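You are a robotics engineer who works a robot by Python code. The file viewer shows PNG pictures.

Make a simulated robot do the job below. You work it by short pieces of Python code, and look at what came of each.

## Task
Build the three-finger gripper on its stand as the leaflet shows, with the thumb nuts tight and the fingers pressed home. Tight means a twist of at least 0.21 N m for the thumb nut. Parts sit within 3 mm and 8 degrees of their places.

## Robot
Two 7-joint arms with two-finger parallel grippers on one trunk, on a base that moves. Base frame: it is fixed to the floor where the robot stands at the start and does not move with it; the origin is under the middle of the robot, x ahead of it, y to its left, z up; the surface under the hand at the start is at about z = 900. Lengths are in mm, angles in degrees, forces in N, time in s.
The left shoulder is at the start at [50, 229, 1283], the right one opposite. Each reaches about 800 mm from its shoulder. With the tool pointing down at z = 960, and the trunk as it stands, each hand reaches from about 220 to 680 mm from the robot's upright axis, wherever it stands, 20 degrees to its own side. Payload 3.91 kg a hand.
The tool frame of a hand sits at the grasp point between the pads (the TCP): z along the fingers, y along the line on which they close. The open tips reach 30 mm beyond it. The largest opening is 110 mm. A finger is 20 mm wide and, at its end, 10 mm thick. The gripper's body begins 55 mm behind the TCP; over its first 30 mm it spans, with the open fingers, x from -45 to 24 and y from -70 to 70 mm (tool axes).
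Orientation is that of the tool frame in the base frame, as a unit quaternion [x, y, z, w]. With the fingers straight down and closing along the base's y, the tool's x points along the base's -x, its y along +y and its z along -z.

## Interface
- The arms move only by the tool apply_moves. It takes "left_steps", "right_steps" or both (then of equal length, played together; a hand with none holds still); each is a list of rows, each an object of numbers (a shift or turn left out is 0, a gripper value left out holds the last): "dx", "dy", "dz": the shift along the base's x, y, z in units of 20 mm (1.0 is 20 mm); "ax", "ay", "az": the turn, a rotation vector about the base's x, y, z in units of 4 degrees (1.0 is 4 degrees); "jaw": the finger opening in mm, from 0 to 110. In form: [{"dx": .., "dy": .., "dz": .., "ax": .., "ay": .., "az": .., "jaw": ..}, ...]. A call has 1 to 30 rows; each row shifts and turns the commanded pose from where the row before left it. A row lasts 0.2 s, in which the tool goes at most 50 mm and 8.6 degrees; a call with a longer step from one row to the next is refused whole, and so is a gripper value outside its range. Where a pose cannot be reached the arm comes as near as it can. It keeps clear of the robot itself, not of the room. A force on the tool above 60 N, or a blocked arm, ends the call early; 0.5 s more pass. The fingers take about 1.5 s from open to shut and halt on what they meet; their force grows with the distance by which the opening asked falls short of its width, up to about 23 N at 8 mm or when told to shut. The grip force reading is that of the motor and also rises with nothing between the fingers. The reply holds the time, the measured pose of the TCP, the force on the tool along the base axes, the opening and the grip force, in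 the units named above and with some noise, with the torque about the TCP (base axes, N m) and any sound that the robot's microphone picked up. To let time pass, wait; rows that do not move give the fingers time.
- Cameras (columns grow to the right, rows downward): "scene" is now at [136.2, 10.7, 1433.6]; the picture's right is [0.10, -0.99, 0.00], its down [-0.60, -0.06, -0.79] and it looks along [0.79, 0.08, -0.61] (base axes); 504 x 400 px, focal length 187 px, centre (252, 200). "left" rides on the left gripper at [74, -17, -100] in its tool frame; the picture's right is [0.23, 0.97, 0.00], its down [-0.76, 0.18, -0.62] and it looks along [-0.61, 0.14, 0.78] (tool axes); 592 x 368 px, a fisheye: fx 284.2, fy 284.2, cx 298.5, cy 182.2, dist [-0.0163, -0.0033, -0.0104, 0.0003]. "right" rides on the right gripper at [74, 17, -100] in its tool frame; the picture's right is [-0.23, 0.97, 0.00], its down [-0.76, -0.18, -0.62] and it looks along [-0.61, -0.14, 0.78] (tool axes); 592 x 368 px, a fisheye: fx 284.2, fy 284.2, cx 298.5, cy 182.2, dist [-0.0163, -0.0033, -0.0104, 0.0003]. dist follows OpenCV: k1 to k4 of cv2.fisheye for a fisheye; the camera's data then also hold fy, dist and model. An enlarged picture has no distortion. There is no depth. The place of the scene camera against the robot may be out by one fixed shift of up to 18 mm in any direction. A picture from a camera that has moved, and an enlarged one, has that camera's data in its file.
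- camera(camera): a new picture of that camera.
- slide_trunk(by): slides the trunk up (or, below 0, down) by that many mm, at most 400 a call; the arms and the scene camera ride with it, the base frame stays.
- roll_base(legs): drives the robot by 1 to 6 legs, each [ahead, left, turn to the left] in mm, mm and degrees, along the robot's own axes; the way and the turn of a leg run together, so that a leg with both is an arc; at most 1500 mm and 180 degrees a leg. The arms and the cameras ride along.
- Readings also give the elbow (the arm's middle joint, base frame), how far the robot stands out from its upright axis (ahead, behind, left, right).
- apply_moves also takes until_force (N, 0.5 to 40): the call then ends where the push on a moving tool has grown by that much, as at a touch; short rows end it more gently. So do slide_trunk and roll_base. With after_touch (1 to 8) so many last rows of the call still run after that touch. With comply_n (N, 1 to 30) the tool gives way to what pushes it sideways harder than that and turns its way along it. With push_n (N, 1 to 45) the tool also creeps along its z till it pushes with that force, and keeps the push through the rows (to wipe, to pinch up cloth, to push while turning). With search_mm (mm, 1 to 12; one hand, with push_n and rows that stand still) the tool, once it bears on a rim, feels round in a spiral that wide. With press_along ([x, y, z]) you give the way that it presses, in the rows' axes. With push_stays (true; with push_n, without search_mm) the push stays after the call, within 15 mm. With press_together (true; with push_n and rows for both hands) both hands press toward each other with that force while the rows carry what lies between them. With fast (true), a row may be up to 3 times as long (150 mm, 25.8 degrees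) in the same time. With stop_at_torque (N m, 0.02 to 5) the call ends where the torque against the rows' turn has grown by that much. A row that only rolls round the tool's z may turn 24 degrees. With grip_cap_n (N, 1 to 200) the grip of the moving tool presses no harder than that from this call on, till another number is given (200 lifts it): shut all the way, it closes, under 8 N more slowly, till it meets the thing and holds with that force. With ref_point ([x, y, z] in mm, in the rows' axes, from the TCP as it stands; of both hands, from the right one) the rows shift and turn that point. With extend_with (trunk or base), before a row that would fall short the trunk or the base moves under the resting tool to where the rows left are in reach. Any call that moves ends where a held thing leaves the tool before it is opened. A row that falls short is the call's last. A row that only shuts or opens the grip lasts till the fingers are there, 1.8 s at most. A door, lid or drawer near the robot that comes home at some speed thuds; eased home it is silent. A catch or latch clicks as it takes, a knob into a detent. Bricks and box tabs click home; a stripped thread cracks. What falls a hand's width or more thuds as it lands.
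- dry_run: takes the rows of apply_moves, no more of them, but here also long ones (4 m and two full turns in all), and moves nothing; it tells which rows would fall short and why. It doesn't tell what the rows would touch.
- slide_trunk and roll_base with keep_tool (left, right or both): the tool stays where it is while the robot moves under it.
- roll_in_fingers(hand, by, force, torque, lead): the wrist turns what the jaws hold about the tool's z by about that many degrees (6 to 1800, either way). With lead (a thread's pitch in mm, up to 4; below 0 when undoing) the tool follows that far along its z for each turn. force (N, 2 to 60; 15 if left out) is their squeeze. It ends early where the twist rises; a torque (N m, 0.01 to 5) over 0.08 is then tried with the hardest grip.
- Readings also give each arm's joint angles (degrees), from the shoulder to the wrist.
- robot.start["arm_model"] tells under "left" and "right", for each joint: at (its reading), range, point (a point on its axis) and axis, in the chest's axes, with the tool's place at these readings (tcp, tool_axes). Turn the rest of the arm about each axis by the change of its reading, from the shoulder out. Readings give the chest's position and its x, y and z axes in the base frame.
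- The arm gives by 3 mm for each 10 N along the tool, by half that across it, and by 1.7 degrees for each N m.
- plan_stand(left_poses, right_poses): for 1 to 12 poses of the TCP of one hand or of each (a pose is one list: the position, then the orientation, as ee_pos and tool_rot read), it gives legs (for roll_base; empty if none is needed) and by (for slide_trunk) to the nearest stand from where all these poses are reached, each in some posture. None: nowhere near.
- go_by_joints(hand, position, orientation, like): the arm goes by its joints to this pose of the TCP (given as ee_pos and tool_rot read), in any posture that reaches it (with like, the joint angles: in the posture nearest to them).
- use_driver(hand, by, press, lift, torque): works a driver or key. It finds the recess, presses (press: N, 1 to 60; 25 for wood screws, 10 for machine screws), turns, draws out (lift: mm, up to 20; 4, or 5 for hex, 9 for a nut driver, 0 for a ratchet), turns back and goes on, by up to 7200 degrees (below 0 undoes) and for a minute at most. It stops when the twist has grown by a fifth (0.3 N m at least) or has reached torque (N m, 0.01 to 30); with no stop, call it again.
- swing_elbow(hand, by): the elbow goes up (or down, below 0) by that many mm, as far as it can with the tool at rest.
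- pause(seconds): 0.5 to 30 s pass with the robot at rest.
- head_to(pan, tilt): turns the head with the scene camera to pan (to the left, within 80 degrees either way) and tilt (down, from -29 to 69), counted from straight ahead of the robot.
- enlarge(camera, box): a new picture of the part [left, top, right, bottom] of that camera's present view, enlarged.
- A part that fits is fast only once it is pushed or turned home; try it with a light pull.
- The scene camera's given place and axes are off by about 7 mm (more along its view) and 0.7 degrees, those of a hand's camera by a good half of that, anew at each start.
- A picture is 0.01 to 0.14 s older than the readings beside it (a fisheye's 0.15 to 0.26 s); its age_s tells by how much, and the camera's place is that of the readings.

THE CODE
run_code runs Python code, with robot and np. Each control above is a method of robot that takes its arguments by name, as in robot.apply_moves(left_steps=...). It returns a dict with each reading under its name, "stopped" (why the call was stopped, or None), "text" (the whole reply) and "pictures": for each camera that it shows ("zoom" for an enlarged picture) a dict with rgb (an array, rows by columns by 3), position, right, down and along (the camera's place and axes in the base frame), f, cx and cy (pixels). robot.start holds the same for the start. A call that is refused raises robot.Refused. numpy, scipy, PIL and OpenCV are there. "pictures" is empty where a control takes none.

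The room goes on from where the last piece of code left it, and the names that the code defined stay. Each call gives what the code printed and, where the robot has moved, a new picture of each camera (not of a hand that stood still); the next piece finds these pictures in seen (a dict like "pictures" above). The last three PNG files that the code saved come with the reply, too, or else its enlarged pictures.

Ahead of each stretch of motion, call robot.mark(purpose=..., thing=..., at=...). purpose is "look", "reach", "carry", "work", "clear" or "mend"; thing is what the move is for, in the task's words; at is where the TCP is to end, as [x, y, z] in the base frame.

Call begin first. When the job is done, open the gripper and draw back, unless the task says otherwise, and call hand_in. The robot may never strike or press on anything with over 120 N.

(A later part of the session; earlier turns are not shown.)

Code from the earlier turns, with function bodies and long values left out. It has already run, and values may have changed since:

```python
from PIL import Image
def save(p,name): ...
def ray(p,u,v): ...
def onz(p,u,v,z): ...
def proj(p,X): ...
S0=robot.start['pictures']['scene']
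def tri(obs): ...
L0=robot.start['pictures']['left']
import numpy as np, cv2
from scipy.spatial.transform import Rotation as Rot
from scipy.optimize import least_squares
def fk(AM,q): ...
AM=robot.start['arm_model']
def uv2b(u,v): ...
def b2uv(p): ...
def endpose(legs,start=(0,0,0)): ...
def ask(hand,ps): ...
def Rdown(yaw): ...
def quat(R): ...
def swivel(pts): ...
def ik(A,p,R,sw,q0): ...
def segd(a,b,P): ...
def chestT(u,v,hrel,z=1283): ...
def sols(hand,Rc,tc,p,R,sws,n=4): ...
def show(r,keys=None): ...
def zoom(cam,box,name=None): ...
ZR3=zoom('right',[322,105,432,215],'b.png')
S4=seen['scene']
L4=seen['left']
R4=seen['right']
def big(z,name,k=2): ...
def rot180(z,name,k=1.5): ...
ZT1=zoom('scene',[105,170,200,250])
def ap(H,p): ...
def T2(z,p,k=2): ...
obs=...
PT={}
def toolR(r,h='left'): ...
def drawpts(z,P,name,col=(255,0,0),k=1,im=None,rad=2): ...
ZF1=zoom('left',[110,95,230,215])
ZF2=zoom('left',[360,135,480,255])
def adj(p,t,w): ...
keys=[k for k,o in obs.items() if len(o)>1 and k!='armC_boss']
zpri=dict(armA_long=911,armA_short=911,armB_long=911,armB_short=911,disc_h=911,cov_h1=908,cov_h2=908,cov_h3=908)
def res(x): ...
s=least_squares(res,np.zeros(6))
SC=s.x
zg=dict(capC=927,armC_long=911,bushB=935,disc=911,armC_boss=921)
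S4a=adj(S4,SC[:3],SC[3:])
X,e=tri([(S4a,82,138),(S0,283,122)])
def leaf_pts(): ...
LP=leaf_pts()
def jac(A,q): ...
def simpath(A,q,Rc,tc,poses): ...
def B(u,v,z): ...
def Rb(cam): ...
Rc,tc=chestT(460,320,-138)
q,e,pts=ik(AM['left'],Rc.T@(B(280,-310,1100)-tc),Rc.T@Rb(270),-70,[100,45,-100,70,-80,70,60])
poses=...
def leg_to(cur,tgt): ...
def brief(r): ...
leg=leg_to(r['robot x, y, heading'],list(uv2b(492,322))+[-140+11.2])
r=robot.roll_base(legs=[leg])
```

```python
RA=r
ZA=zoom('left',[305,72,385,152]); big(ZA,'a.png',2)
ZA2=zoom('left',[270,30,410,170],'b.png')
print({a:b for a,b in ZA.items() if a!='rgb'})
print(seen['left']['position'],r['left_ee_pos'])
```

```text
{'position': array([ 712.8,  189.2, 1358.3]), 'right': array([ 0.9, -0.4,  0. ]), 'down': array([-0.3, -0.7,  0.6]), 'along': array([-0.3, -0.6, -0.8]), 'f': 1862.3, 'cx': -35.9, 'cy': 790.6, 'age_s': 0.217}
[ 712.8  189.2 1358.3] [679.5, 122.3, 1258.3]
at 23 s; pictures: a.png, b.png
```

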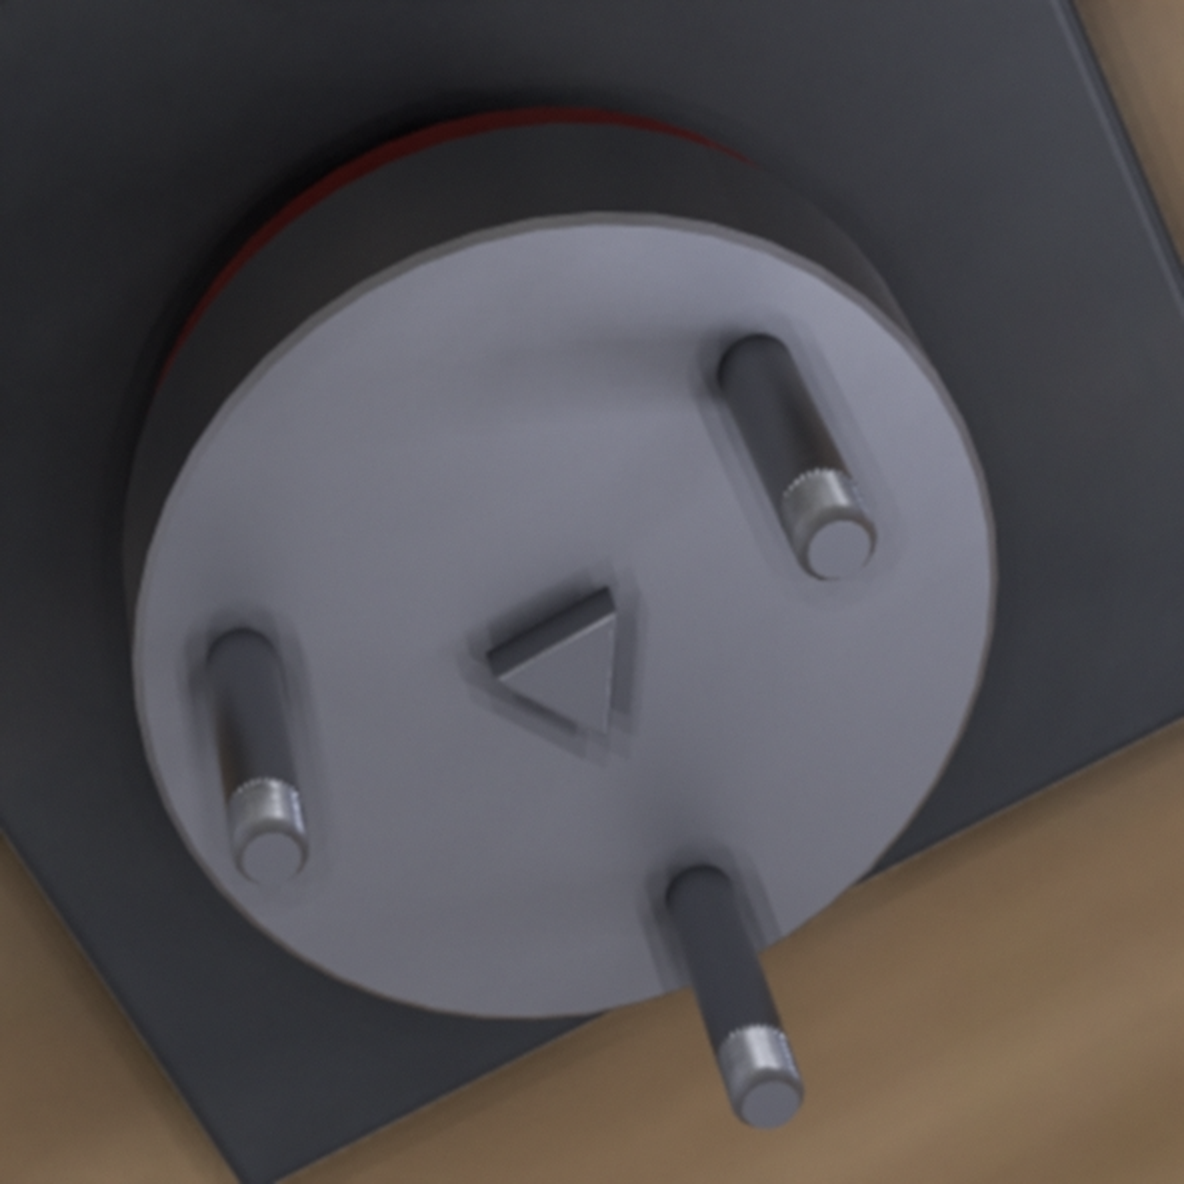

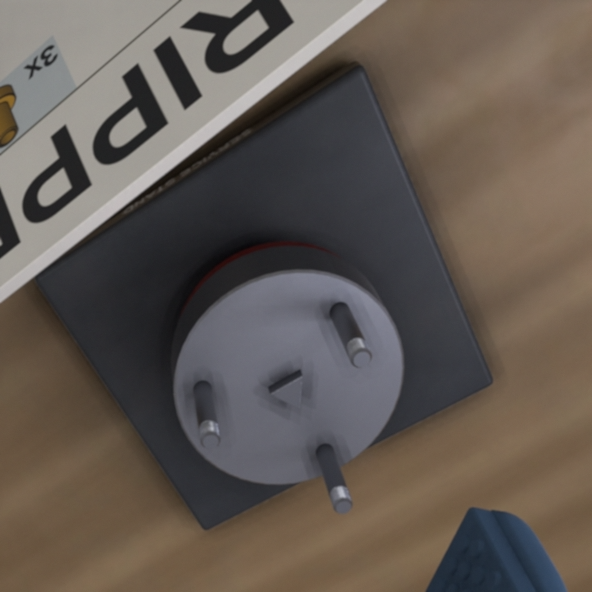

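```python
src3='''
from scipy.ndimage import map_coordinates, gaussian_filter
def circ(c,r,a0=0,a1=360,n=40,ax=None):
    a=np.radians(np.linspace(a0,a1,n,endpoint=(a1-a0)<360))
    P=np.stack([r*np.cos(a),r*np.sin(a),0*a],1); T=np.stack([-np.sin(a),np.cos(a),0*a],1)
    if ax is not None: P=P@ax.T;T=T@ax.T
    return np.array(c,float)+P,T
def seg(a,b,n=10,m=0.1):
    a=np.array(a,float);b=np.array(b,float);t=np.linspace(m,1-m,n)[:,None]
    return a+(b-a)*t,np.tile((b-a)/np.linalg.norm(b-a),(n,1))
def azto(z,c): d=np.array(z['position'])-c; return np.degrees(np.arctan2(d[1],d[0]))
def near(z,c,r,h=80,n=24): a=azto(z,c); return circ(c,r,a-h,a+h,n)
def far(z,c,r,h=80,n=24): a=azto(z,c)+180; return circ(c,r,a-h,a+h,n)
def sil(z,c,r,z0,z1,n=8,sides=(1,-1),m=0.05):
    d=np.array(z['position'])[:2]-np.array(c[:2]);D=np.linalg.norm(d);a=np.arctan2(d[1],d[0]);b=np.arccos(min(1,r/D))
    o=[seg([c[0]+r*np.cos(a+s*b),c[1]+r*np.sin(a+s*b),z0],[c[0]+r*np.cos(a+s*b),c[1]+r*np.sin(a+s*b),z1],n,m) for s in sides]
    return np.vstack([x[0] for x in o]),np.vstack([x[1] for x in o])
def cat(L): return np.vstack([x[0] for x in L]),np.vstack([x[1] for x in L])
def find_edges(z,P,T,w,mask=None):
    if '_g' not in z: z['_g']=gaussian_filter(np.sqrt(z['rgb'].astype(float)+4)*10,(1,1,0))
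    im=z['_g'];p=proj(z,P);t=proj(z,P+T*.05)-p;t/=np.linalg.norm(t,axis=1)[:,None]+1e-9
    n=np.stack([t[:,1],-t[:,0]],1);s=np.arange(-w-1,w+1.01,.5);prof=0
    for k in(-3,-1.5,0,1.5,3):
        X=p[:,None,:]+n[:,None,:]*s[None,:,None]+t[:,None,:]*k
        prof=prof+np.stack([map_coordinates(im[:,:,c],[X[...,1],X[...,0]],order=1,mode='nearest') for c in range(3)],-1)/5
    g=np.linalg.norm(prof[:,2:]-prof[:,:-2],axis=2);ss=s[1:-1]
    i=np.clip((g*np.exp(-.5*(ss/(w*.9))**2)).argmax(1),1,len(ss)-2);a=np.arange(len(P))
    for _ in range(2):
        i=np.clip(i+(g[a,i+1]>g[a,i])*1-(g[a,i-1]>g[a,i])*1,1,len(ss)-2)
    den=g[a,i-1]-2*g[a,i]+g[a,i+1];off=np.where(den<-1e-6,.5*(g[a,i-1]-g[a,i+1])/np.minimum(den,-1e-6),0).clip(-1,1)
    q=p+n*(ss[i]+.5*off)[:,None];st=g[a,i]
    H,W=im.shape[:2];ok=(q[:,0]>3)&(q[:,0]<W-4)&(q[:,1]>3)&(q[:,1]<H-4)
    wt=ok*np.clip((st-.6)/3,0,1)
    if mask is not None: wt=wt*mask(z,P)
    return q,n,wt
def efit(model,x0,views,ws=(12,6,3,3),prior=None,mask=None,verbose=True):
    x=np.array(x0,float)
    def mv(x,z):
        o=model(x,z)
        return (z,)+tuple(o) if len(o)==2 else o
    for w in ws:
        E=[find_edges(*mv(x,z),w,mask) for z in views]
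        def f(x):
            o=[]
            for z,(q,n,wt) in zip(views,E):
                zz,P,T=mv(x,z);o.append(((proj(zz,P)-q)*n).sum(1)*wt)
            if prior is not None:o.append(prior(x))
            return np.concatenate(o)
        s=least_squares(f,x,loss='soft_l1' if w>4 else 'cauchy',f_scale=max(1,w/4));x=s.x
    if verbose:
        wt=np.concatenate([e[2] for e in E]);rs=s.fun[:len(wt)][wt>.3]
        print('fit n',len(rs),'/',len(wt),'med px',round(float(np.median(np.abs(rs))),2),'inl',round(float((np.abs(rs)<1.5).mean()),2))
    return x
def overlay(z,PT,name=None,k=1,col=(255,0,0),crop=None,gam=0.7):
    P=PT[0] if isinstance(PT,tuple) else PT
    im=(255*(z['rgb']/255.)**gam).astype(np.uint8)
    im=cv2.resize(im,None,fx=k,fy=k,interpolation=cv2.INTER_CUBIC)
    for u,v in proj(z,P):
        if abs(u)<3000 and abs(v)<3000: cv2.circle(im,(int(round(((u+.5)*k-.5)*16)),int(round(((v+.5)*k-.5)*16))),14,col,-1,cv2.LINE_AA,4)
    if name: Image.fromarray(im).save(name)
    return im
def pol(r,a,z=0): return np.array([r*np.cos(np.radians(a)),r*np.sin(np.radians(a)),z])
'''
exec(src3); open('vis.py','w').write(src3)
pl=[onz(ZA2,*p,910) for p in [(359,68),(491,381),(205,527),(38,279)]]
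print(pl,np.mean(pl,0),[np.linalg.norm(pl[i]-pl[i-1]).round(1) for i in range(4)])
for a,b in [((839,548),(399,464)),((270,859),(375,317)),((770,1103),(217,438)),((752,368),(360,378)),((241,660),(336,236)),((699,896),(193,353))]:
    print(tri([T2(ZA,a),(ZR3,*b)]))
for zt in(970,975,980):
    b=[onz(*T2(ZA,p),zt) for p in [(752,368),(241,660),(699,896)]];c=np.mean(b,0);print(zt,c,[(np.linalg.norm(p-c).round(1),np.degrees(np.arctan2(*(p-c)[1::-1])).round(1)) for p in b])
```

```text
[array([768.9,  85.4, 910. ]), array([787.6, -69.5, 910. ]), array([632.4, -87.1, 910. ]), array([614.4,  66.4, 910. ])] [700.8  -1.2 910. ] [np.float64(155.7), np.float64(155.9), np.float64(156.2), np.float64(154.6)]
(array([ 727.5,   25.7, 1022.1]), [2.9, 2.9])
(array([ 666.3,   18.2, 1020.8]), [3.4, 3.4])
(array([ 703.7,  -31.7, 1020.2]), [2.4, 2.4])
(array([727.2,  25.5, 975. ]), [3.1, 3.1])
(array([666.1,  18.1, 973.9]), [3.7, 3.7])
(array([703.2, -31.7, 974. ]), [2.9, 2.9])
970 [700.7  -0.9 970. ] [(np.float64(35.9), np.float64(37.0)), (np.float64(35.7), np.float64(156.6)), (np.float64(36.0), np.float64(-83.4))]
975 [700.9   1.5 975. ] [(np.float64(35.4), np.float64(37.0)), (np.float64(35.3), np.float64(156.6)), (np.float64(35.5), np.float64(-83.4))]
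980 [701.   4. 980.] [(np.float64(34.9), np.float64(37.0)), (np.float64(34.8), np.float64(156.6)), (np.float64(35.1), np.float64(-83.4))]
at 23 s; pictures: none, as the robot has not moved
```

```python
def m_stand0(x,z):
    cx,cy,Rb_,Rp,ph,H,rp,rt,tr,ta,th=x; zt=970; c=np.array([cx,cy,zt]);L=[circ(c,Rb_,n=60)]
    for k in range(3):
        p=c+pol(Rp,ph+120*k)
        L+=[near(z,p,rp,n=8),sil(z,p,rp,zt,zt+H-12),circ(p+[0,0,H],rt,n=12)]
    V=[c+pol(tr,ta+120*k,th) for k in range(3)]
    L+=[seg(V[k],V[k-1],6) for k in range(3)]
    return cat(L)
tv=[onz(*T2(ZA,p),976) for p in [(615,610),(499,678),(606,733)]];c=np.mean(tv,0);print(c,[(np.linalg.norm(p-c).round(1),np.degrees(np.arctan2(*(p-c)[1::-1])).round(1)) for p in tv])
x=efit(m_stand0,[700.7,-.9,46,36,36.7,46,4,3,8.5,62,6],[ZA],ws=(5,3,2,2));print(np.round(x,2).tolist())
overlay(ZA,m_stand0(x,ZA),'a.png',k=1.5)
ZT1a=adj(ZT1,SC[:3],SC[3:])
dv=[onz(*T2(ZT1a,p),911) for p in [(239,275),(282,255),(272,287)]];c=np.mean(dv,0);print('disc tri',c,[(np.linalg.norm(p-c).round(1),np.degrees(np.arctan2(*(p-c)[1::-1])).round(1)) for p in dv])
dv=[onz(*T2(ZT1a,p),911) for p in [(216,291),(274,244),(296,282)]];c=np.mean(dv,0);print('disc holes',c,[(np.linalg.norm(p-c).round(1),np.degrees(np.arctan2(*(p-c)[1::-1])).round(1)) for p in dv])
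print([np.linalg.norm(onz(*T2(ZT1a,p),911)-c) for p in [(192,290),(333,258)]])
Image.fromarray(cv2.resize(ZT1['rgb'][105:175,85:180],None,fx=6,fy=6,interpolation=cv2.INTER_CUBIC)).save('b.png')
```

```text
[701.   -1.2 976. ] [(np.float64(8.3), np.float64(38.1)), (np.float64(8.1), np.float64(157.9)), (np.float64(8.3), np.float64(-83.3))]
fit n 176 / 186 med px 0.21 inl 0.95
[700.78, -0.93, 46.78, 35.81, 36.67, 46.85, 3.87, 2.85, 9.86, 48.28, 6.27]
disc tri [1407.   186.1  911. ] [(np.float64(9.4), np.float64(23.4)), (np.float64(10.2), np.float64(-89.4)), (np.float64(10.9), np.float64(143.2))]
disc holes [1407.9  186.2  911. ] [(np.float64(16.8), np.float64(53.3)), (np.float64(16.6), np.float64(-66.0)), (np.float64(16.9), np.float64(174.1))]
[np.float64(24.758157199627295), np.float64(25.620454008650242)]
at 23 s; pictures: a.png, b.png
```

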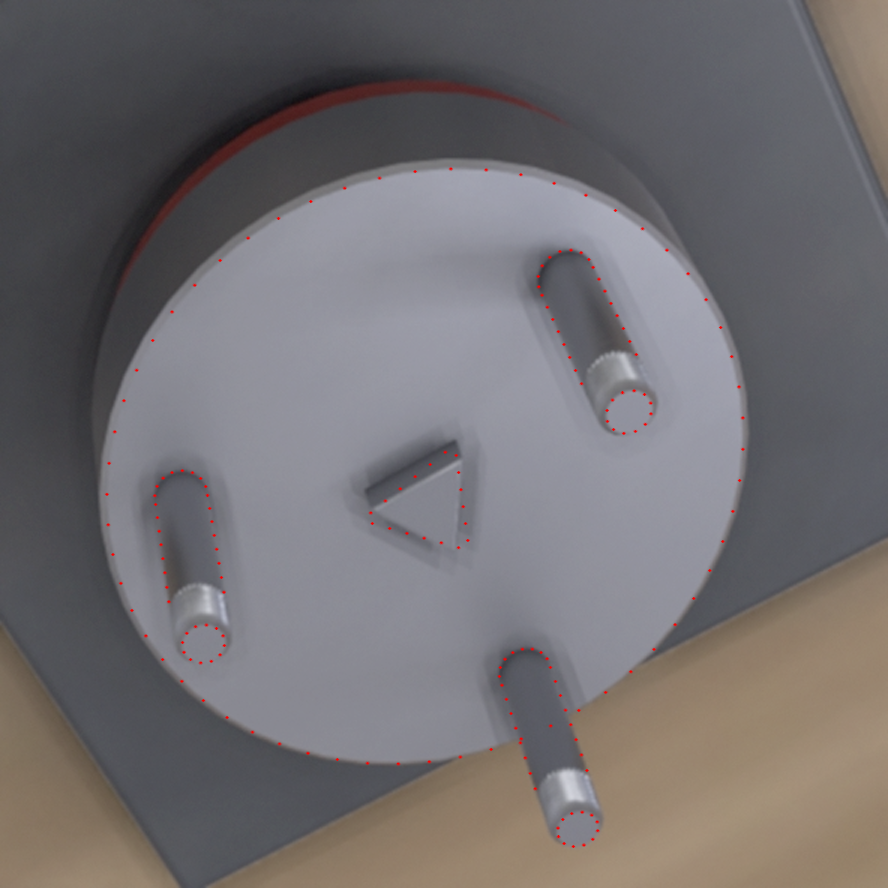

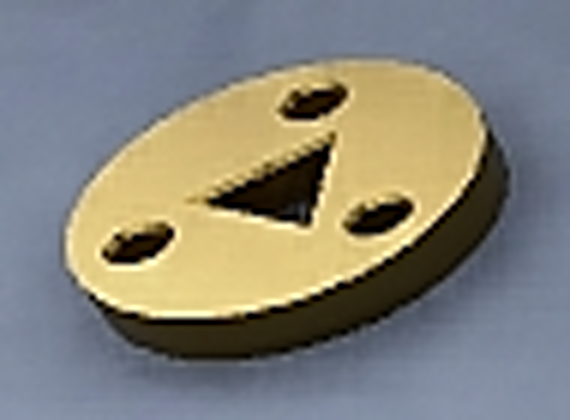

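```python
src4='''
from scipy.interpolate import PchipInterpolator
def camaz(R): return (np.degrees(np.arctan2(R[1,0],R[0,0]))-11.2)%360
def chest(r): return np.array(r['chest axes']).T,np.array(r['chest position'])
def plan(r,wps,cam=None,jaw=None,vmax=42,turn=(0.,1.),jawat=(0.,.7),blend=30,level=True,nmin=3):
    # smooth rows from the present pose through base-frame waypoints; cam = bench azimuth of the camera side at the end
    p0=np.array(r['left_ee_pos']);R0=toolR(r);W=np.vstack([p0]+[np.array(w,float) for w in wps])
    d=np.r_[0,np.cumsum(np.linalg.norm(np.diff(W,axis=0),axis=1))];Ltot=d[-1]
    s=np.linspace(0,Ltot,400);P=np.stack([np.interp(s,d,W[:,i]) for i in range(3)],1)
    if len(W)>2 and blend>0:
        from scipy.ndimage import gaussian_filter1d
        m=399;Pp=np.vstack([2*P[0]-P[:0:-1],P,2*P[-1]-P[-2::-1]])
        P=gaussian_filter1d(Pp,blend/(Ltot/399)/2,axis=0)[m:m+400]
    c0=camaz(R0); dc=0 if cam is None else cam-c0
    f=s/max(Ltot,1e-9)
    g=np.clip((f-turn[0])/(turn[1]-turn[0]),0,1); yaw=dc*g
    cost=np.r_[0,np.cumsum(np.maximum(np.linalg.norm(np.diff(P,axis=0),axis=1)/vmax,np.abs(np.diff(yaw))/8.2))]
    tilt=Rot.from_matrix(Rb(c0)@R0.T).as_rotvec() if level else np.zeros(3)
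    if np.degrees(np.linalg.norm(tilt))<0.25: tilt=tilt*0
    for n in range(nmin,61):
        i=np.arange(n);v=np.minimum(1,np.minimum((i+.7)/2.6,(n-1-i+.6)/3.2))
        if v.sum()>=cost[-1]:break
    c=np.r_[0,np.cumsum(v)]/v.sum()*cost[-1];ff=np.interp(c,cost,f)
    Pk=np.stack([np.interp(ff,f,P[:,i]) for i in range(3)],1);yk=np.interp(ff,f,yaw)
    Rk=[Rot.from_euler('z',y,degrees=True)*Rot.from_rotvec(tilt*k/n) for k,y in enumerate(yk)]
    rows=[];j0=r['left_opening']
    for k in range(n):
        dp=(Pk[k+1]-Pk[k])/20;w=np.degrees((Rk[k+1]*Rk[k].inv()).as_rotvec())/4
        row=dict(dx=dp[0],dy=dp[1],dz=dp[2],ax=w[0],ay=w[1],az=w[2])
        if jaw is not None and ff[k+1]>=jawat[0]: row['jaw']=jaw
        rows.append({a:float(b) for a,b in row.items()})
    poses=[(Pk[k],Rk[k].as_matrix()@R0) for k in range(1,n+1)]
    return rows,poses
def handpts(p,R,op):
    H=[[x,y,z] for x in(-45,24) for y in(-70,0,70) for z in(-55,-85,-120)]+[[x,s*(op/2+t),z] for x in(-10,10) for s in(1,-1) for t,z in((10,30),(17,0),(17,-50))]+[[x,y,z] for x in(60,105) for y in(-45,10) for z in(-80,-135)]
    return p+np.array(H)@R.T
def leafdist(P):
    uv=np.array([b2uv(p) for p in P]);a=np.array([-22,900.]);b=np.array([-174,1164.]);d=b-a
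    q=np.stack([uv[:,1],P[:,2]],1);t=np.clip((q-a)@d/(d@d),0,1);e=np.linalg.norm(q-a-t[:,None]*d,axis=1)
    du=np.maximum(0,np.maximum(165-uv[:,0],uv[:,0]-588));return np.hypot(e,du).min()
def check(r,poses,op=60):
    Rc,tc=chest(r);o=simpath(AM['left'],r['left_joint angles'],Rc,tc,poses)
    hc=min(leafdist(handpts(p,R,op)) for p,R in poses)
    print(len(poses),'rows; arm clear',round(min(x[2] for x in o)),'hand clear',round(hc),'short',round(max(x[3] for x in o),1),'q end',o[-1][0].round())
    return min(x[2] for x in o),hc
def go(wps,cam=None,jaw=None,dry=False,extra={},minclear=18,quiet=False,**kw):
    global r
    rows,poses=plan(r,wps,cam,jaw,**kw)
    if not quiet:
        ac,hc=check(r,poses)
        t=robot.dry_run(left_steps=rows[:30])['text']
        if t!='every row is in reach': print(t); return None
        if min(ac,hc)<minclear: print('too close'); return None
    if dry: return rows
    for i in range(0,len(rows),30):
        r=robot.apply_moves(left_steps=rows[i:i+30],**extra)
        if r['stopped']:break
    brief(r);return r
'''
exec(src4); open('mot.py','w').write(src4)
DISC=np.array([1407.9,186.2,911])
tgt=np.r_[DISC[:2],1030]
robot.mark(purpose='reach',thing='brass disc',at=list(tgt))
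go([B(470,-275,1240),B(800,-290,1120),tgt],cam=194,jaw=66)
```

```text
22 rows; arm clear 124 hand clear 59 short 0.0 q end [ 113.  124.  -97.   52. -108.   92.  -98.]
t28.1 tcp [1407.   184.3 1029.6] uv [1008.2 -267.6] cam 193.8 tilt [0. 0.] F [-0.3, 0.7, 0.3] T [0.0, 0.01, 0.02] open 66.3 grip 0.1
  q [96.9, 122.6, -101.7, 52.2, -89.2, 83.1, -96.4] elbow [888.1   4. ] 1255.3 base [488.4 325.3] -139.8 chest [782.8, 664.1, 1276.6] stopped None
at 28 s; pictures: scene, left
```

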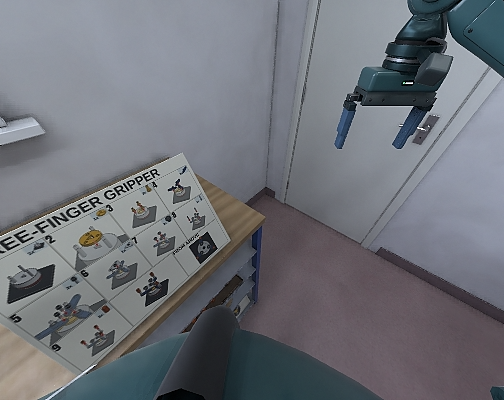

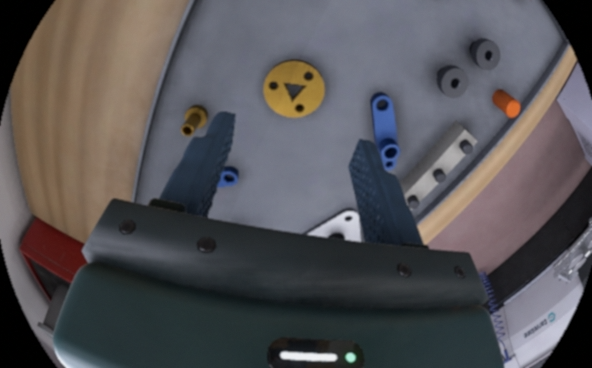

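```python
def zat(X,half,name=None,cam='left',pic=None):
    pic=pic or seen[cam]
    u,v=proj(pic,X)[0]
    W,H=(592,368) if cam!='scene' else (504,400)
    half=min(half,u,v,W-u,H-v)
    return zoom(cam,[u-half,v-half,u+half,v+half],name)
R1=r
ZD1=zoom('left',[250,44,340,134])
V1={k:zat(PT[k]-[0,0,8],45) for k in('bushB','armB_boss','nutB','nutA','capB','pinB')}
def m_disc(x,z,zt=911):
    cx,cy,Rd,ang,rt,rh,Rh,da=x[:8]; c=np.array([cx,cy,zt]);L=[far(z,c,Rd,100,30),near(z,c,Rd,70,20)]
    V=[c+pol(rt,ang+120*k) for k in range(3)]
    L+=[seg(V[k],V[k-1],8,.15) for k in range(3)]+[circ(c+pol(Rh,ang+da+120*k),rh,n=14) for k in range(3)]
    return cat(L)
c=onz(seen['left'],294,90,911);print(c)
x=efit(m_disc,[c[0],c[1],25,25,10,3.8,16.8,29],[ZD1]);print(np.round(x,2).tolist());XD1=x
overlay(ZD1,m_disc(x,ZD1),'a.png',k=1.5)
Image.fromarray(np.vstack([np.hstack([cv2.resize(V1[k]['rgb'],(400,400)) for k in ks]) for ks in (('bushB','armB_boss','nutB'),('nutA','capB','pinB'))])).save('b.png')
```

```text
[1413.1  183.2  911. ]
fit n 116 / 116 med px 0.09 inl 1.0
[1413.4, 183.48, 24.7, 29.18, 11.21, 4.08, 16.83, 24.98]
at 28 s; pictures: a.png, b.png
```

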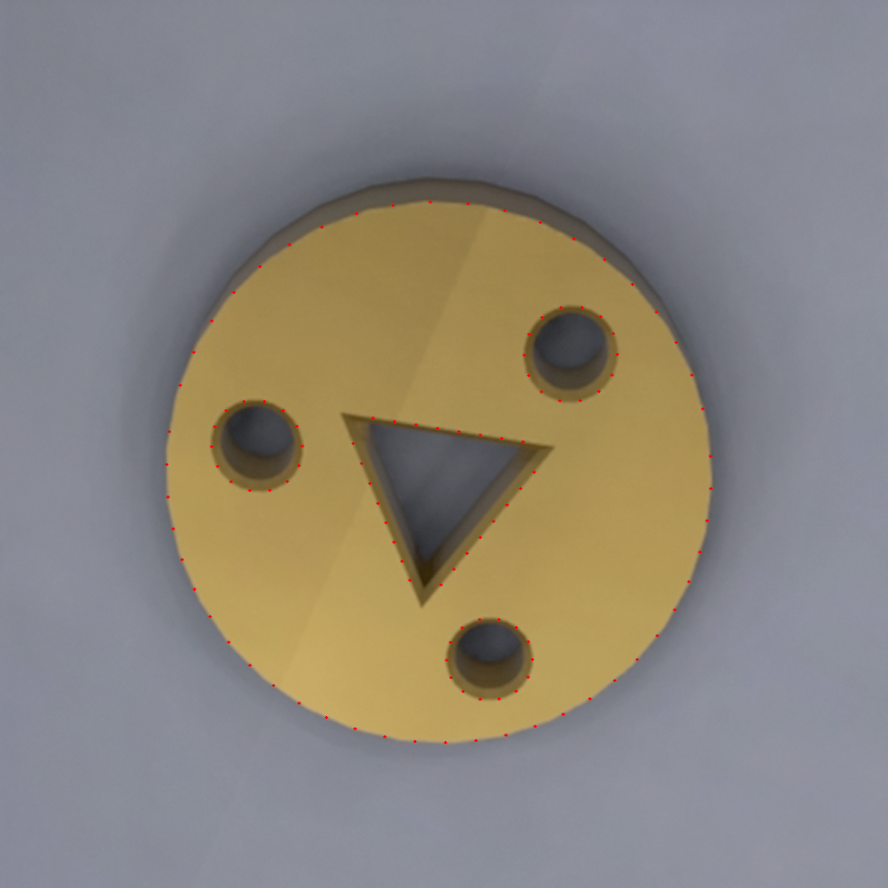

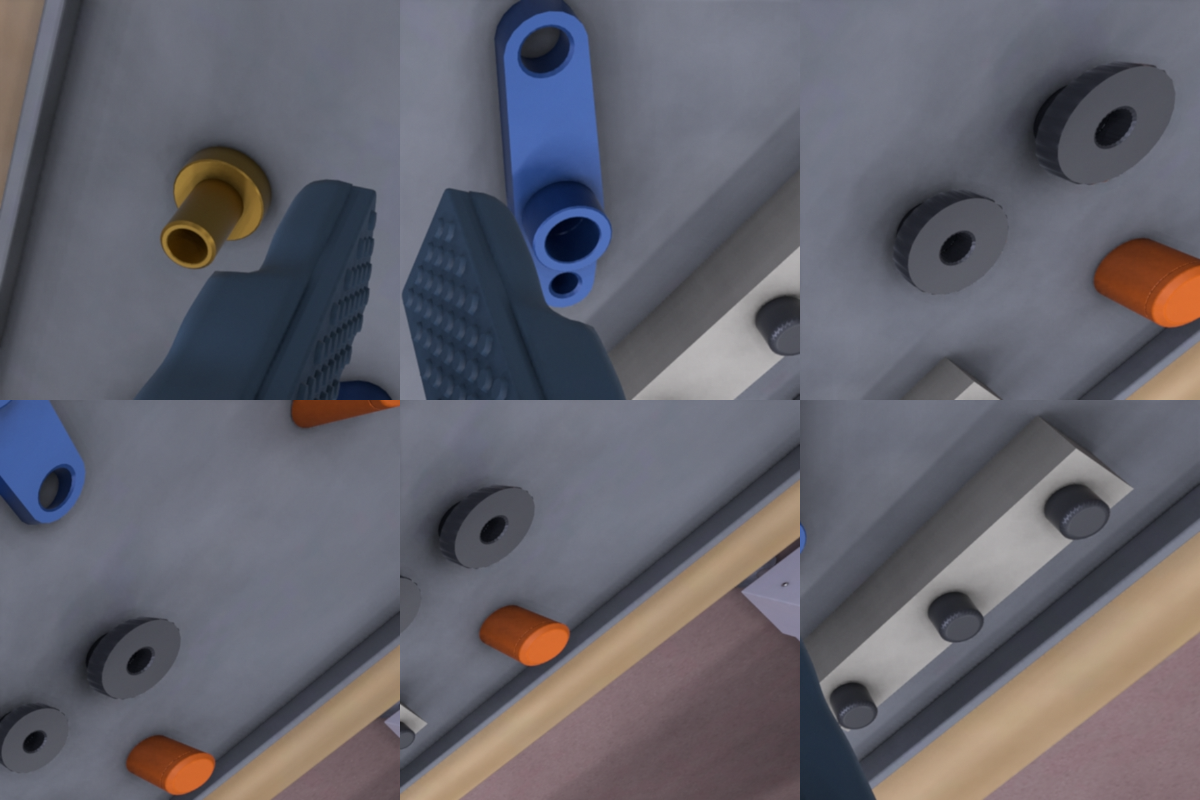

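```python
robot.mark(purpose='reach',thing='brass disc',at=[1413.4,183.5,935])
go([[1413.4,183.5,958]],cam=198,jaw=62,vmax=25)
R2=r
ZD2=zat([1413.4,183.5,911],66)
def m_disc2(x,z): return m_disc(x,z,x[8])
x=efit(m_disc,XD1,[ZD2],ws=(20,10,4,2));print(np.round(x,2).tolist())
x2=efit(m_disc2,np.r_[x,911],[ZD1,ZD2],ws=(10,4,2));print(np.round(x2,2).tolist())
overlay(ZD2,m_disc(x,ZD2),'a.png',k=1)
```

```text
6 rows; arm clear 222 hand clear 335 short 0.0 q end [ 109.  120. -118.   43.  -88.   76.  -97.]
t30.2 tcp [1415.8  185.9  958.1] uv [1017.2 -267.8] cam 197.9 tilt [ 0.2 -0.2] F [0.3, 0.1, -0.3] T [0.0, 0.01, 0.02] open 62.0 grip 0.1
  q [107.9, 119.8, -118.2, 43.3, -87.0, 74.8, -96.9] elbow [877.6 -12.6] 1225.0 base [488.4 325.3] -139.8 chest [781.8, 665.2, 1275.9] stopped None
numpy/_core/fromnumeric.py:3860: RuntimeWarning: Mean of empty slice.
  return _methods._mean(a, axis=axis, dtype=dtype,
numpy/_core/_methods.py:144: RuntimeWarning: invalid value encountered in scalar divide
  ret = ret.dtype.type(ret / rcount)
<string>:52: RuntimeWarning: Mean of empty slice.
fit n 0 / 116 med px nan inl nan
[1582.32, 219.96, 203.11, 29.18, 11.21, 4.08, 16.83, 24.98]
fit n 0 / 232 med px nan inl nan
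[1583.21, 202.62, 205.07, 29.18, 11.21, 4.08, 16.83, 24.98, 934.63]
at 30 s; pictures: scene, left, a.png
```

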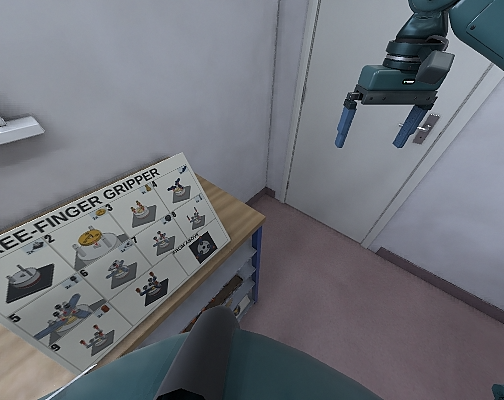

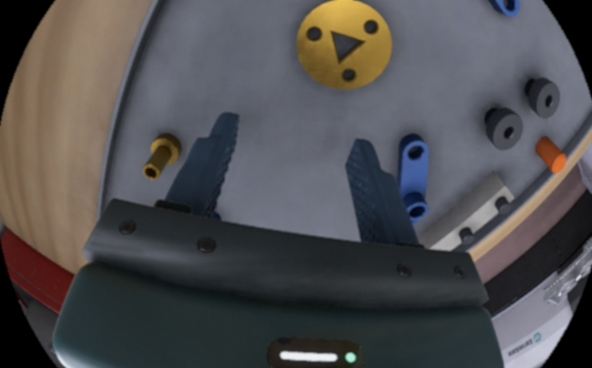

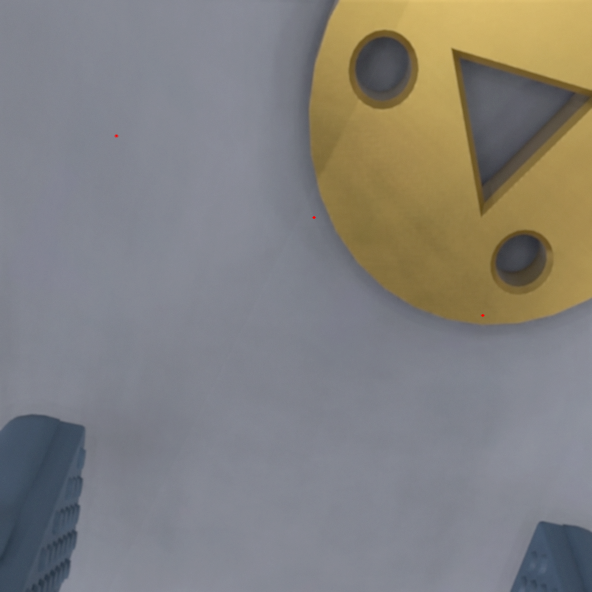

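```python
L=robot.camera(camera='left')['pictures']['left']
for n,uv,z in [('disc',(344,44),911),('bushB top',(151,171),935),('armB long',(415,151),911),('nutB',(509,131),924),('nutA',(548,100),924),('capB',(559,164),929)]:
    print(n,onz(L,*uv,z))
print('before')
Lp=dict(L); 
for k in('position','right','down','along'): Lp[k]=ZD1[k]
for n,uv,z in [('disc',(294,90),911),('bushB top',(188,130),935),('armB long',(382,104),911),('nutB',(455,83),924),('nutA',(488,56),924),('capB',(513,110),929)]:
    print(n,onz(Lp,*uv,z))
Image.fromarray(L['rgb']).save('a.png')
ZD2=zoom('left',[289,0,399,110],'b.png')
print(R2['text'])
```

```text
disc [1363.9  168.9  911. ]
bushB top [1484.1  129.7  935. ]
armB long [1376.5  250.1  911. ]
nutB [1315.5  276.8  924. ]
nutA [1274.3  280.5  924. ]
capB [1281.7  342.7  929. ]
before
disc [1413.1  183.2  911. ]
bushB top [1483.2  129.1  935. ]
armB long [1375.3  247.9  911. ]
nutB [1315.5  275.1  924. ]
nutA [1274.3  279.3  924. ]
capB [1282.1  340.3  929. ]
t: 30.2
left_ee_pos: [1415.8, 185.9, 958.1]
left_tool_rot: [-0.251, 0.968, -0.002, 0.001]
left_contact_force: [0.3, 0.1, -0.3]
left_torque: [0.0, 0.01, 0.02]
left_opening: 62.0
left_grasp_force: 0.1
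left_joint angles: [107.9, 119.8, -118.2, 43.3, -87.0, 74.8, -96.9]
left_elbow: [1229.3, 409.1, 1225.0]
right_ee_pos: [285.4, 448.5, 1259.2]
right_tool_rot: [0.901, 0.433, 0.0, 0.0]
right_contact_force: [-0.5, 0.2, 0.5]
right_torque: [0.04, -0.01, 0.04]
right_opening: 109.9
right_grasp_force: 0.1
right_joint angles: [99.3, 45.2, -71.5, 89.0, 96.8, -115.1, 46.3]
right_elbow: [269.9, 717.0, 1318.7]
left joints allow a turn about the tool's z of: [70.0, -270.0]
trunk travel left (down, up): [-498.0, 5.0]
robot x, y, heading: [781.9, 665.0, -128.6]
stands out: [527.0, 295.0, 853.0, 506.0]
chest position: [781.8, 665.2, 1275.9]
chest axes: [[-0.6246, -0.781, 0.0], [0.781, -0.6246, 0.0], [0.0, 0.0, 1.0]]
head pan, tilt: [0.0, 43.9]
at 30 s; pictures: a.png, b.png
```

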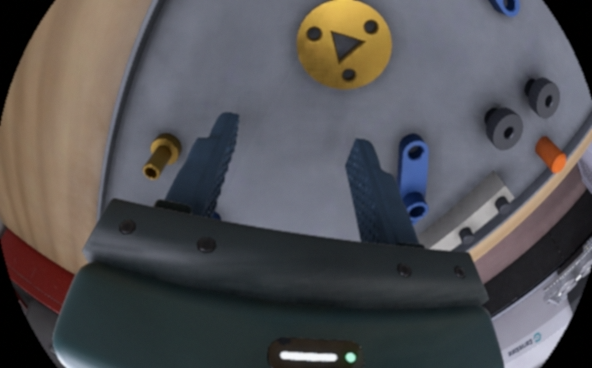

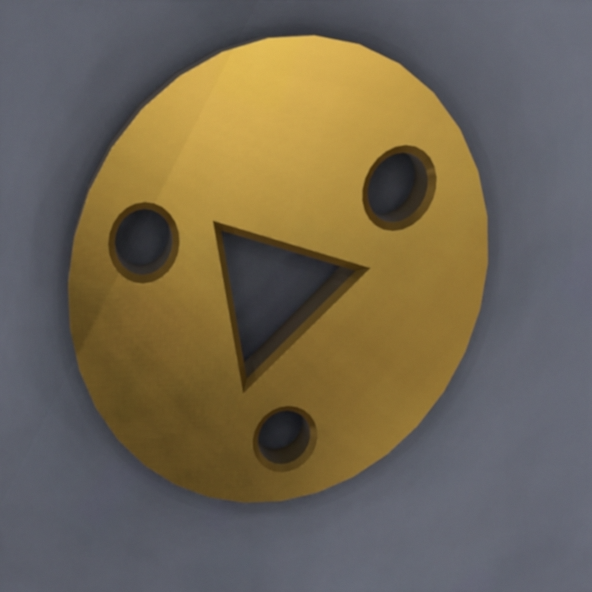

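```python
tv=[onz(ZD2,*p,911) for p in [(214,221),(369,268),(245,391)]];c=np.mean(tv,0);print(c,[(np.linalg.norm(p-c).round(1),np.degrees(np.arctan2(*(p-c)[1::-1])).round(1)) for p in tv])
a0=np.degrees(np.arctan2(*(tv[2]-c)[1::-1]))
XD2=efit(m_disc,[c[0],c[1],24.6,a0,11.2,4.08,16.8,25],[ZD2],ws=(8,4,2));print(np.round(XD2,2).tolist())
h1,h2=ZD1['position'][2],ZD2['position'][2]
for i in (2,6):
    k1=XD1[i]/(h1-911);k2=XD2[i]/(h2-911);z0=(k1*h1-k2*h2)/(k1-k2);print('z',z0,k1*(h1-z0))
# heights of the other parts from the two views
V2={k:zat(PT[k]-[0,0,8],45) for k in('bushB','armB_boss','nutB','pinB')}
Image.fromarray(np.hstack([cv2.resize(V2[k]['rgb'],(400,400)) for k in ('bushB','armB_boss','nutB')])).save('b.png')
def m_ring(x,z): return cat([circ(x[:3],x[3],n=30),circ(x[:3],x[4],n=20)])
def m_disc_side(x,z): return near(z,[XD1[0],XD1[1],911-x[0]],x[1],50)
print('thick',efit(lambda x,z:near(z,[XD1[0],XD1[1],911-x[0]],24.7,50),[7],[ZD1],ws=(5,3)))
```

```text
[1363.9  170.1  911. ] [(np.float64(11.2), np.float64(-91.8)), (np.float64(11.1), np.float64(148.0)), (np.float64(11.1), np.float64(28.5))]
fit n 116 / 116 med px 0.12 inl 1.0
[1363.97, 170.0, 24.79, 28.0, 11.26, 4.11, 16.9, 25.04]
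z 912.5476417728902 24.52617743698636
z 912.7798496113131 16.69200709315113
fit n 24 / 24 med px 0.25 inl 1.0
thick [7.9]
at 30 s; pictures: b.png
```

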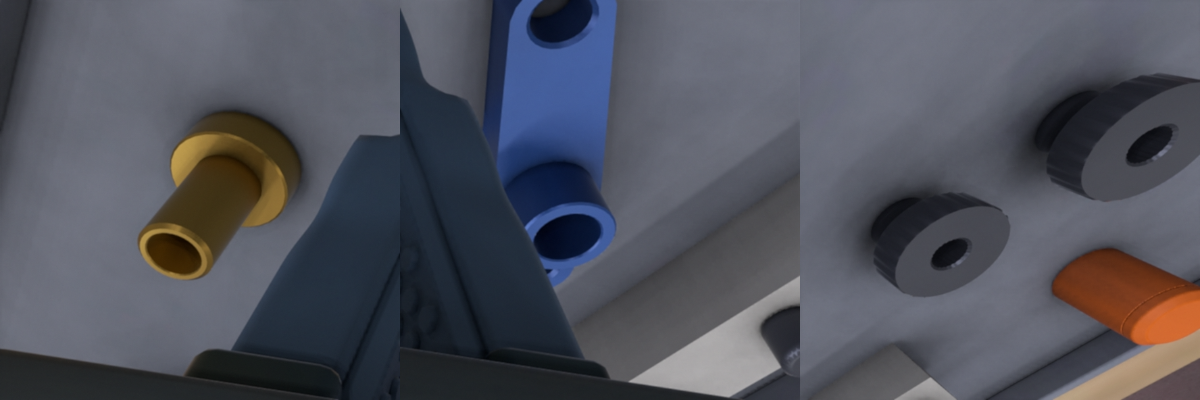

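```python
def camR(p): return np.stack([p['right'],p['down'],p['along']],1)
offs=[];rots=[]
for p,rr in [(L0,robot.start),(ZA,RA),(ZD1,R1),(ZD2,R2)]:
    Rl=toolR(rr);offs.append(Rl.T@(p['position']-np.array(rr['left_ee_pos'])));rots.append(Rot.from_matrix(Rl.T@camR(p)))
print(np.round(offs,2).tolist())
CO=np.array([74.3,-17.3,-100.]);CR=Rot.concatenate(rots).mean().as_matrix();print(CR.round(4).tolist())
def tool_of(p):
    R=Rot.from_matrix(camR(p)@CR.T).as_matrix(); return np.array(p['position'])-R@CO,R
def rel(p,target): # waypoint for go(): target measured in picture p, freed of reading noise
    return np.array(target,float)+(np.array(r['left_ee_pos'])-tool_of(p)[0])
print(tool_of(ZD2)[0])
c=np.r_[XD2[:2],935.5]
robot.mark(purpose='reach',thing='brass disc',at=list(c))
go([rel(ZD2,c+[0,0,19]),rel(ZD2,c)],cam=196.8,vmax=18,blend=12,extra=dict(until_force=5))
ZD3=zat(np.r_[XD2[:2],911],85)
XD3=efit(m_disc,XD2,[ZD3],ws=(16,8,4,2));print(np.round(XD3,2).tolist())
p,R=tool_of(ZD3);print('disc in tool',R.T@(np.r_[XD3[:2],911]-p))
overlay(ZD3,m_disc(XD3,ZD3),'a.png')
```

```text
[[73.64, -18.25, -99.15], [73.19, -15.26, -99.97], [72.86, -18.15, -99.9], [74.45, -18.03, -98.79]]
[[0.2276, -0.7615, -0.6069], [0.9738, 0.1783, 0.1414], [0.0005, -0.6231, 0.7821]]
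[1416.   185.4  957. ]
7 rows; arm clear 223 hand clear 308 short 0.0 q end [ 107.  122. -121.   57.  -89.   71.  -86.]
t33.4 tcp [1359.7  169.1  935.2] uv [ 958.9 -273.4] cam 196.9 tilt [-0.   0.1] F [0.6, -0.3, 0.7] T [-0.03, -0.03, 0.02] open 61.9 grip 0.1
  q [108.8, 122.5, -121.5, 57.5, -90.3, 71.8, -85.4] elbow [878.7  -1.1] 1223.2 base [488.4 325.3] -139.8 chest [783.3, 664.0, 1280.5] stopped None
fit n 0 / 116 med px nan inl nan
[1363.97, 170.0, 24.79, 28.0, 11.26, 4.11, 16.9, 25.04]
disc in tool [-1.1 -0.4 24.3]
at 33 s; pictures: scene, left, a.png
```

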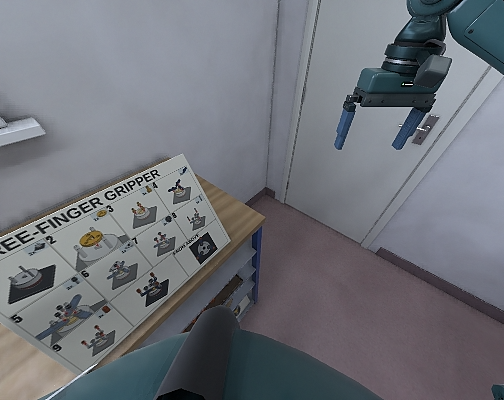

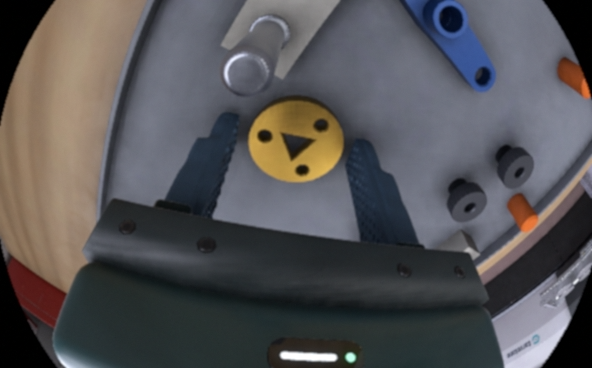

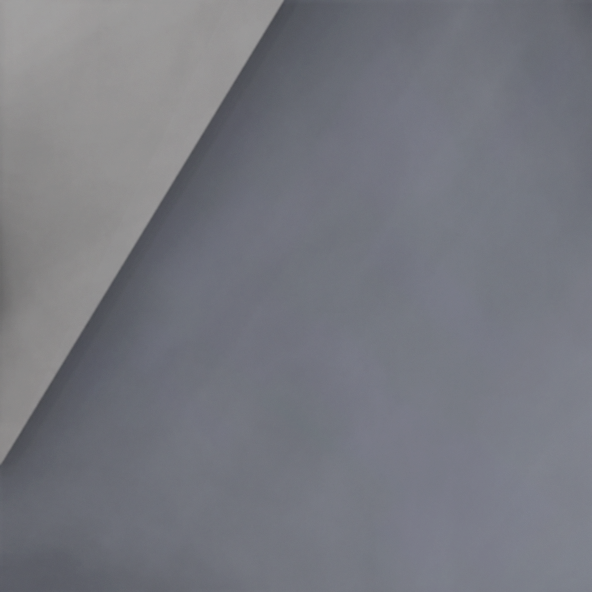

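```python
def zat(X,half,name=None,cam='left'):
    pic=robot.camera(camera=cam)['pictures'][cam]
    u,v=proj(pic,X)[0]
    W,H=(592,368) if cam!='scene' else (504,400)
    u=min(max(u,half),W-half);v=min(max(v,half),H-half)
    return zoom(cam,[u-half,v-half,u+half,v+half],name)
ZD3=zat(np.r_[XD2[:2],911],85)
XD3=efit(m_disc,XD2,[ZD3],ws=(16,8,4,2));print(np.round(XD3,2).tolist())
p,R=tool_of(ZD3);print(p,'disc in tool',R.T@(np.r_[XD3[:2],911]-p))
P=np.vstack([m_disc(XD3,ZD3)[0]]+[p+R@[x,y,zz] for x in(-10,10) for y in(-31,31) for zz in (30,20,10)])
overlay(ZD3,P,'a.png',k=1.5)
x2=efit(m_disc2,np.r_[XD3,911],[ZD2,ZD3],ws=(12,6,3,2));print(np.round(x2,2).tolist())
print(list(r['pictures']))
```

```text
fit n 116 / 116 med px 0.11 inl 1.0
[1362.55, 168.02, 24.31, 27.83, 10.96, 3.97, 16.55, 24.99]
[1362.8  169.8  935.3] disc in tool [ 1.1 -1.5 24.3]
fit n 179 / 232 med px 0.26 inl 0.84
[1364.01, 169.29, 24.94, 27.75, 11.21, 4.08, 16.98, 25.06, 907.82]
[]
at 33 s; pictures: a.png
```

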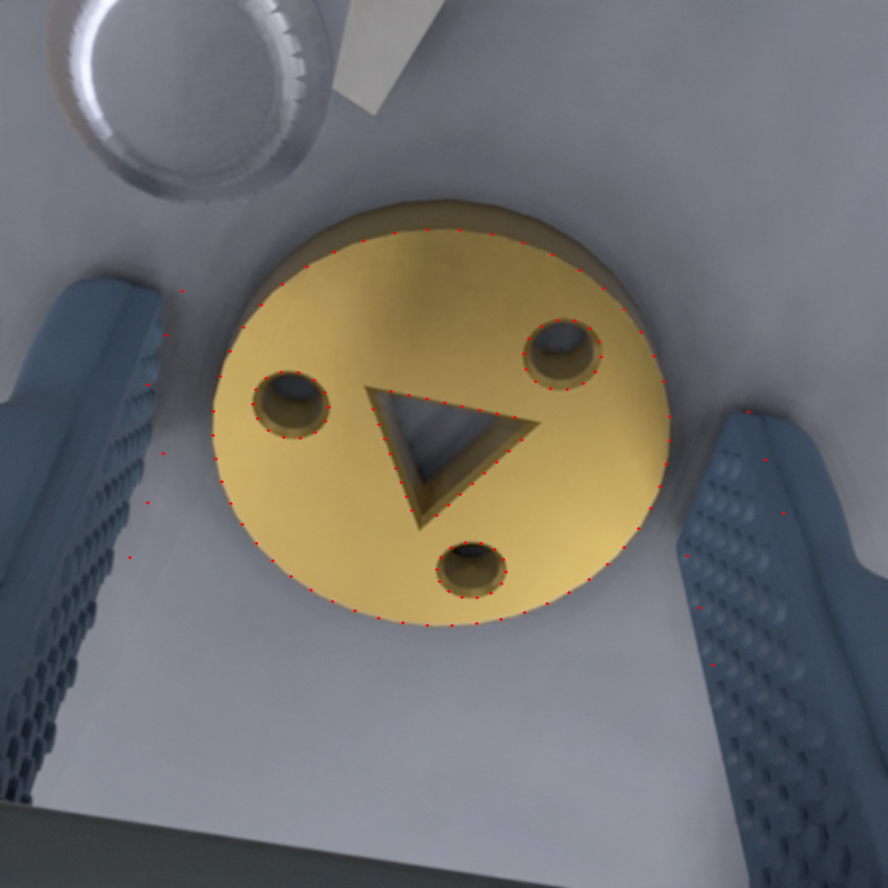

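```python
def mv(rows,**kw):
    global r
    r=robot.apply_moves(left_steps=[{a:float(b) for a,b in x.items()} for x in rows],**kw);brief(r);return r
def D(x=0,y=0,z=0,az=0,**k): return dict(dx=x/20,dy=y/20,dz=z/20,az=az/4,**k)
robot.mark(purpose='reach',thing='brass disc',at=[1363,169,931])
mv([D(z=-1)]*8,until_force=2.5)
ZD4=zat(np.r_[XD2[:2],911],85)
XD4=efit(m_disc,XD3,[ZD4],ws=(25,12,6,3,2));print(np.round(XD4,2).tolist(),ZD4['position'], (ZD4['position'][2]-911)*25/XD4[2])
```

```text
t34.5 tcp [1359.6  169.   935.2] uv [ 958.7 -273.4] cam 196.9 tilt [0. 0.] F [0.3, -0.5, 1.0] T [-0.01, -0.03, 0.02] open 62.2 grip 0.4
  q [108.7, 122.5, -121.5, 57.6, -90.2, 71.7, -85.4] elbow [878.7  -1.1] 1223.2 base [488.3 325.4] -139.8 chest [783.3, 664.0, 1280.5] stopped stopped in row 3 (left hand): the force on the tool changed by as much as was asked; the commanded pose now lies on the row's line, as far along as the tool got
  >> ["stopped in row 3 (left hand): the force on the tool changed by as much as was asked; the commanded pose now lies on the row's line, as far along as the tool got"]
fit n 116 / 116 med px 0.12 inl 1.0
[1362.94, 168.82, 24.62, 27.93, 11.09, 4.02, 16.76, 25.02] [1305.1  119.3 1035.1] 126.0044233577808
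at 35 s; pictures: scene, 105_zoom.png
```

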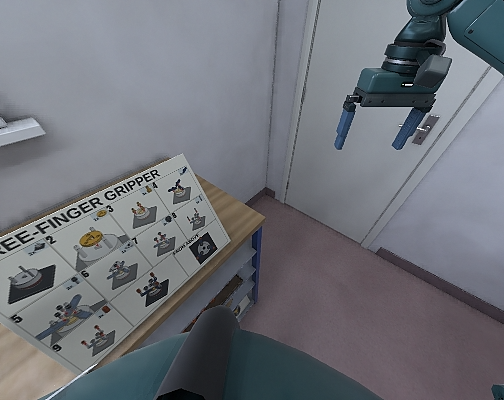

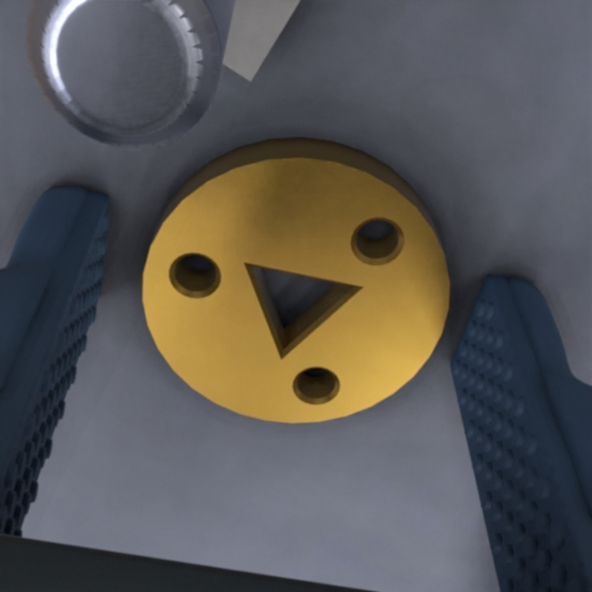

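```python
robot.mark(purpose='reach',thing='brass disc',at=[1362,169,935])
mv([D(z=1.0),D(jaw=0)])
ZD5=zat(np.r_[XD2[:2],911],85)
# camera in the tool frame, from the fingertips
def tcam(z,pos,w):
    Rm=Rot.from_rotvec(np.radians(w)).as_matrix()@CR
    return dict(position=np.array(pos),right=Rm[:,0],down=Rm[:,1],along=Rm[:,2],f=z['f'],cx=z['cx'],cy=z['cy'])
fo=[(ZF1,110.2,(1,-1),(448,132)),(ZF1,110.2,(-1,-1),(449,255)),(ZF2,110.2,(1,1),(143,99)),(ZF2,110.2,(-1,1),(89,203)),
    (ZD3,62,(1,-1),(162/1.5,293/1.5)),(ZD3,62,(1,1),(728/1.5,411/1.5)),(ZD3,62,(-1,1),(678/1.5,546/1.5))]
def res(x):
    o=[proj(tcam(z,x[:3],x[3:6]),[s[0]*x[6],s[1]*(op/2+x[7]),30])[0]-uv for z,op,s,uv in fo]
    return np.r_[np.concatenate(o)/1.5,x[3:6]/0.3,(x[6]-10)/.5,x[7]/1]
s=least_squares(res,np.r_[CO,0,0,0,10,0]);print(np.round(s.x,2).tolist(),s.fun)
XD5=efit(m_disc,XD4,[ZD5],ws=(25,12,6,3,2));print(np.round(XD5,2).tolist())
overlay(ZD5,m_disc(XD5,ZD5),'a.png')
```

```text
t35.7 tcp [1361.7  171.2  937.1] uv [ 961.2 -271.7] cam 196.9 tilt [0. 0.] F [-1.1, 0.1, 0.0] T [-0.05, 0.03, -0.02] open 49.1 grip 23.0
  q [108.4, 122.6, -121.3, 57.7, -90.1, 71.8, -85.3] elbow [879.4   2.5] 1222.2 base [488.4 325.3] -139.8 chest [783.3, 663.9, 1280.5] stopped None
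[76.43, -15.74, -103.83, -0.05, 0.04, 0.25, 9.66, 0.91] [-0.3  0.3  0.1 -0.7  0.  -0.2 -0.1 -0.2  0.4  0.1  1.1  0.1 -1.3  0.7 -0.2  0.1  0.8 -0.7  0.9]
fit n 115 / 116 med px 0.12 inl 0.99
[1363.66, 167.8, 24.69, 28.02, 11.14, 4.03, 16.82, 25.02]
at 36 s; pictures: scene, left, a.png
```

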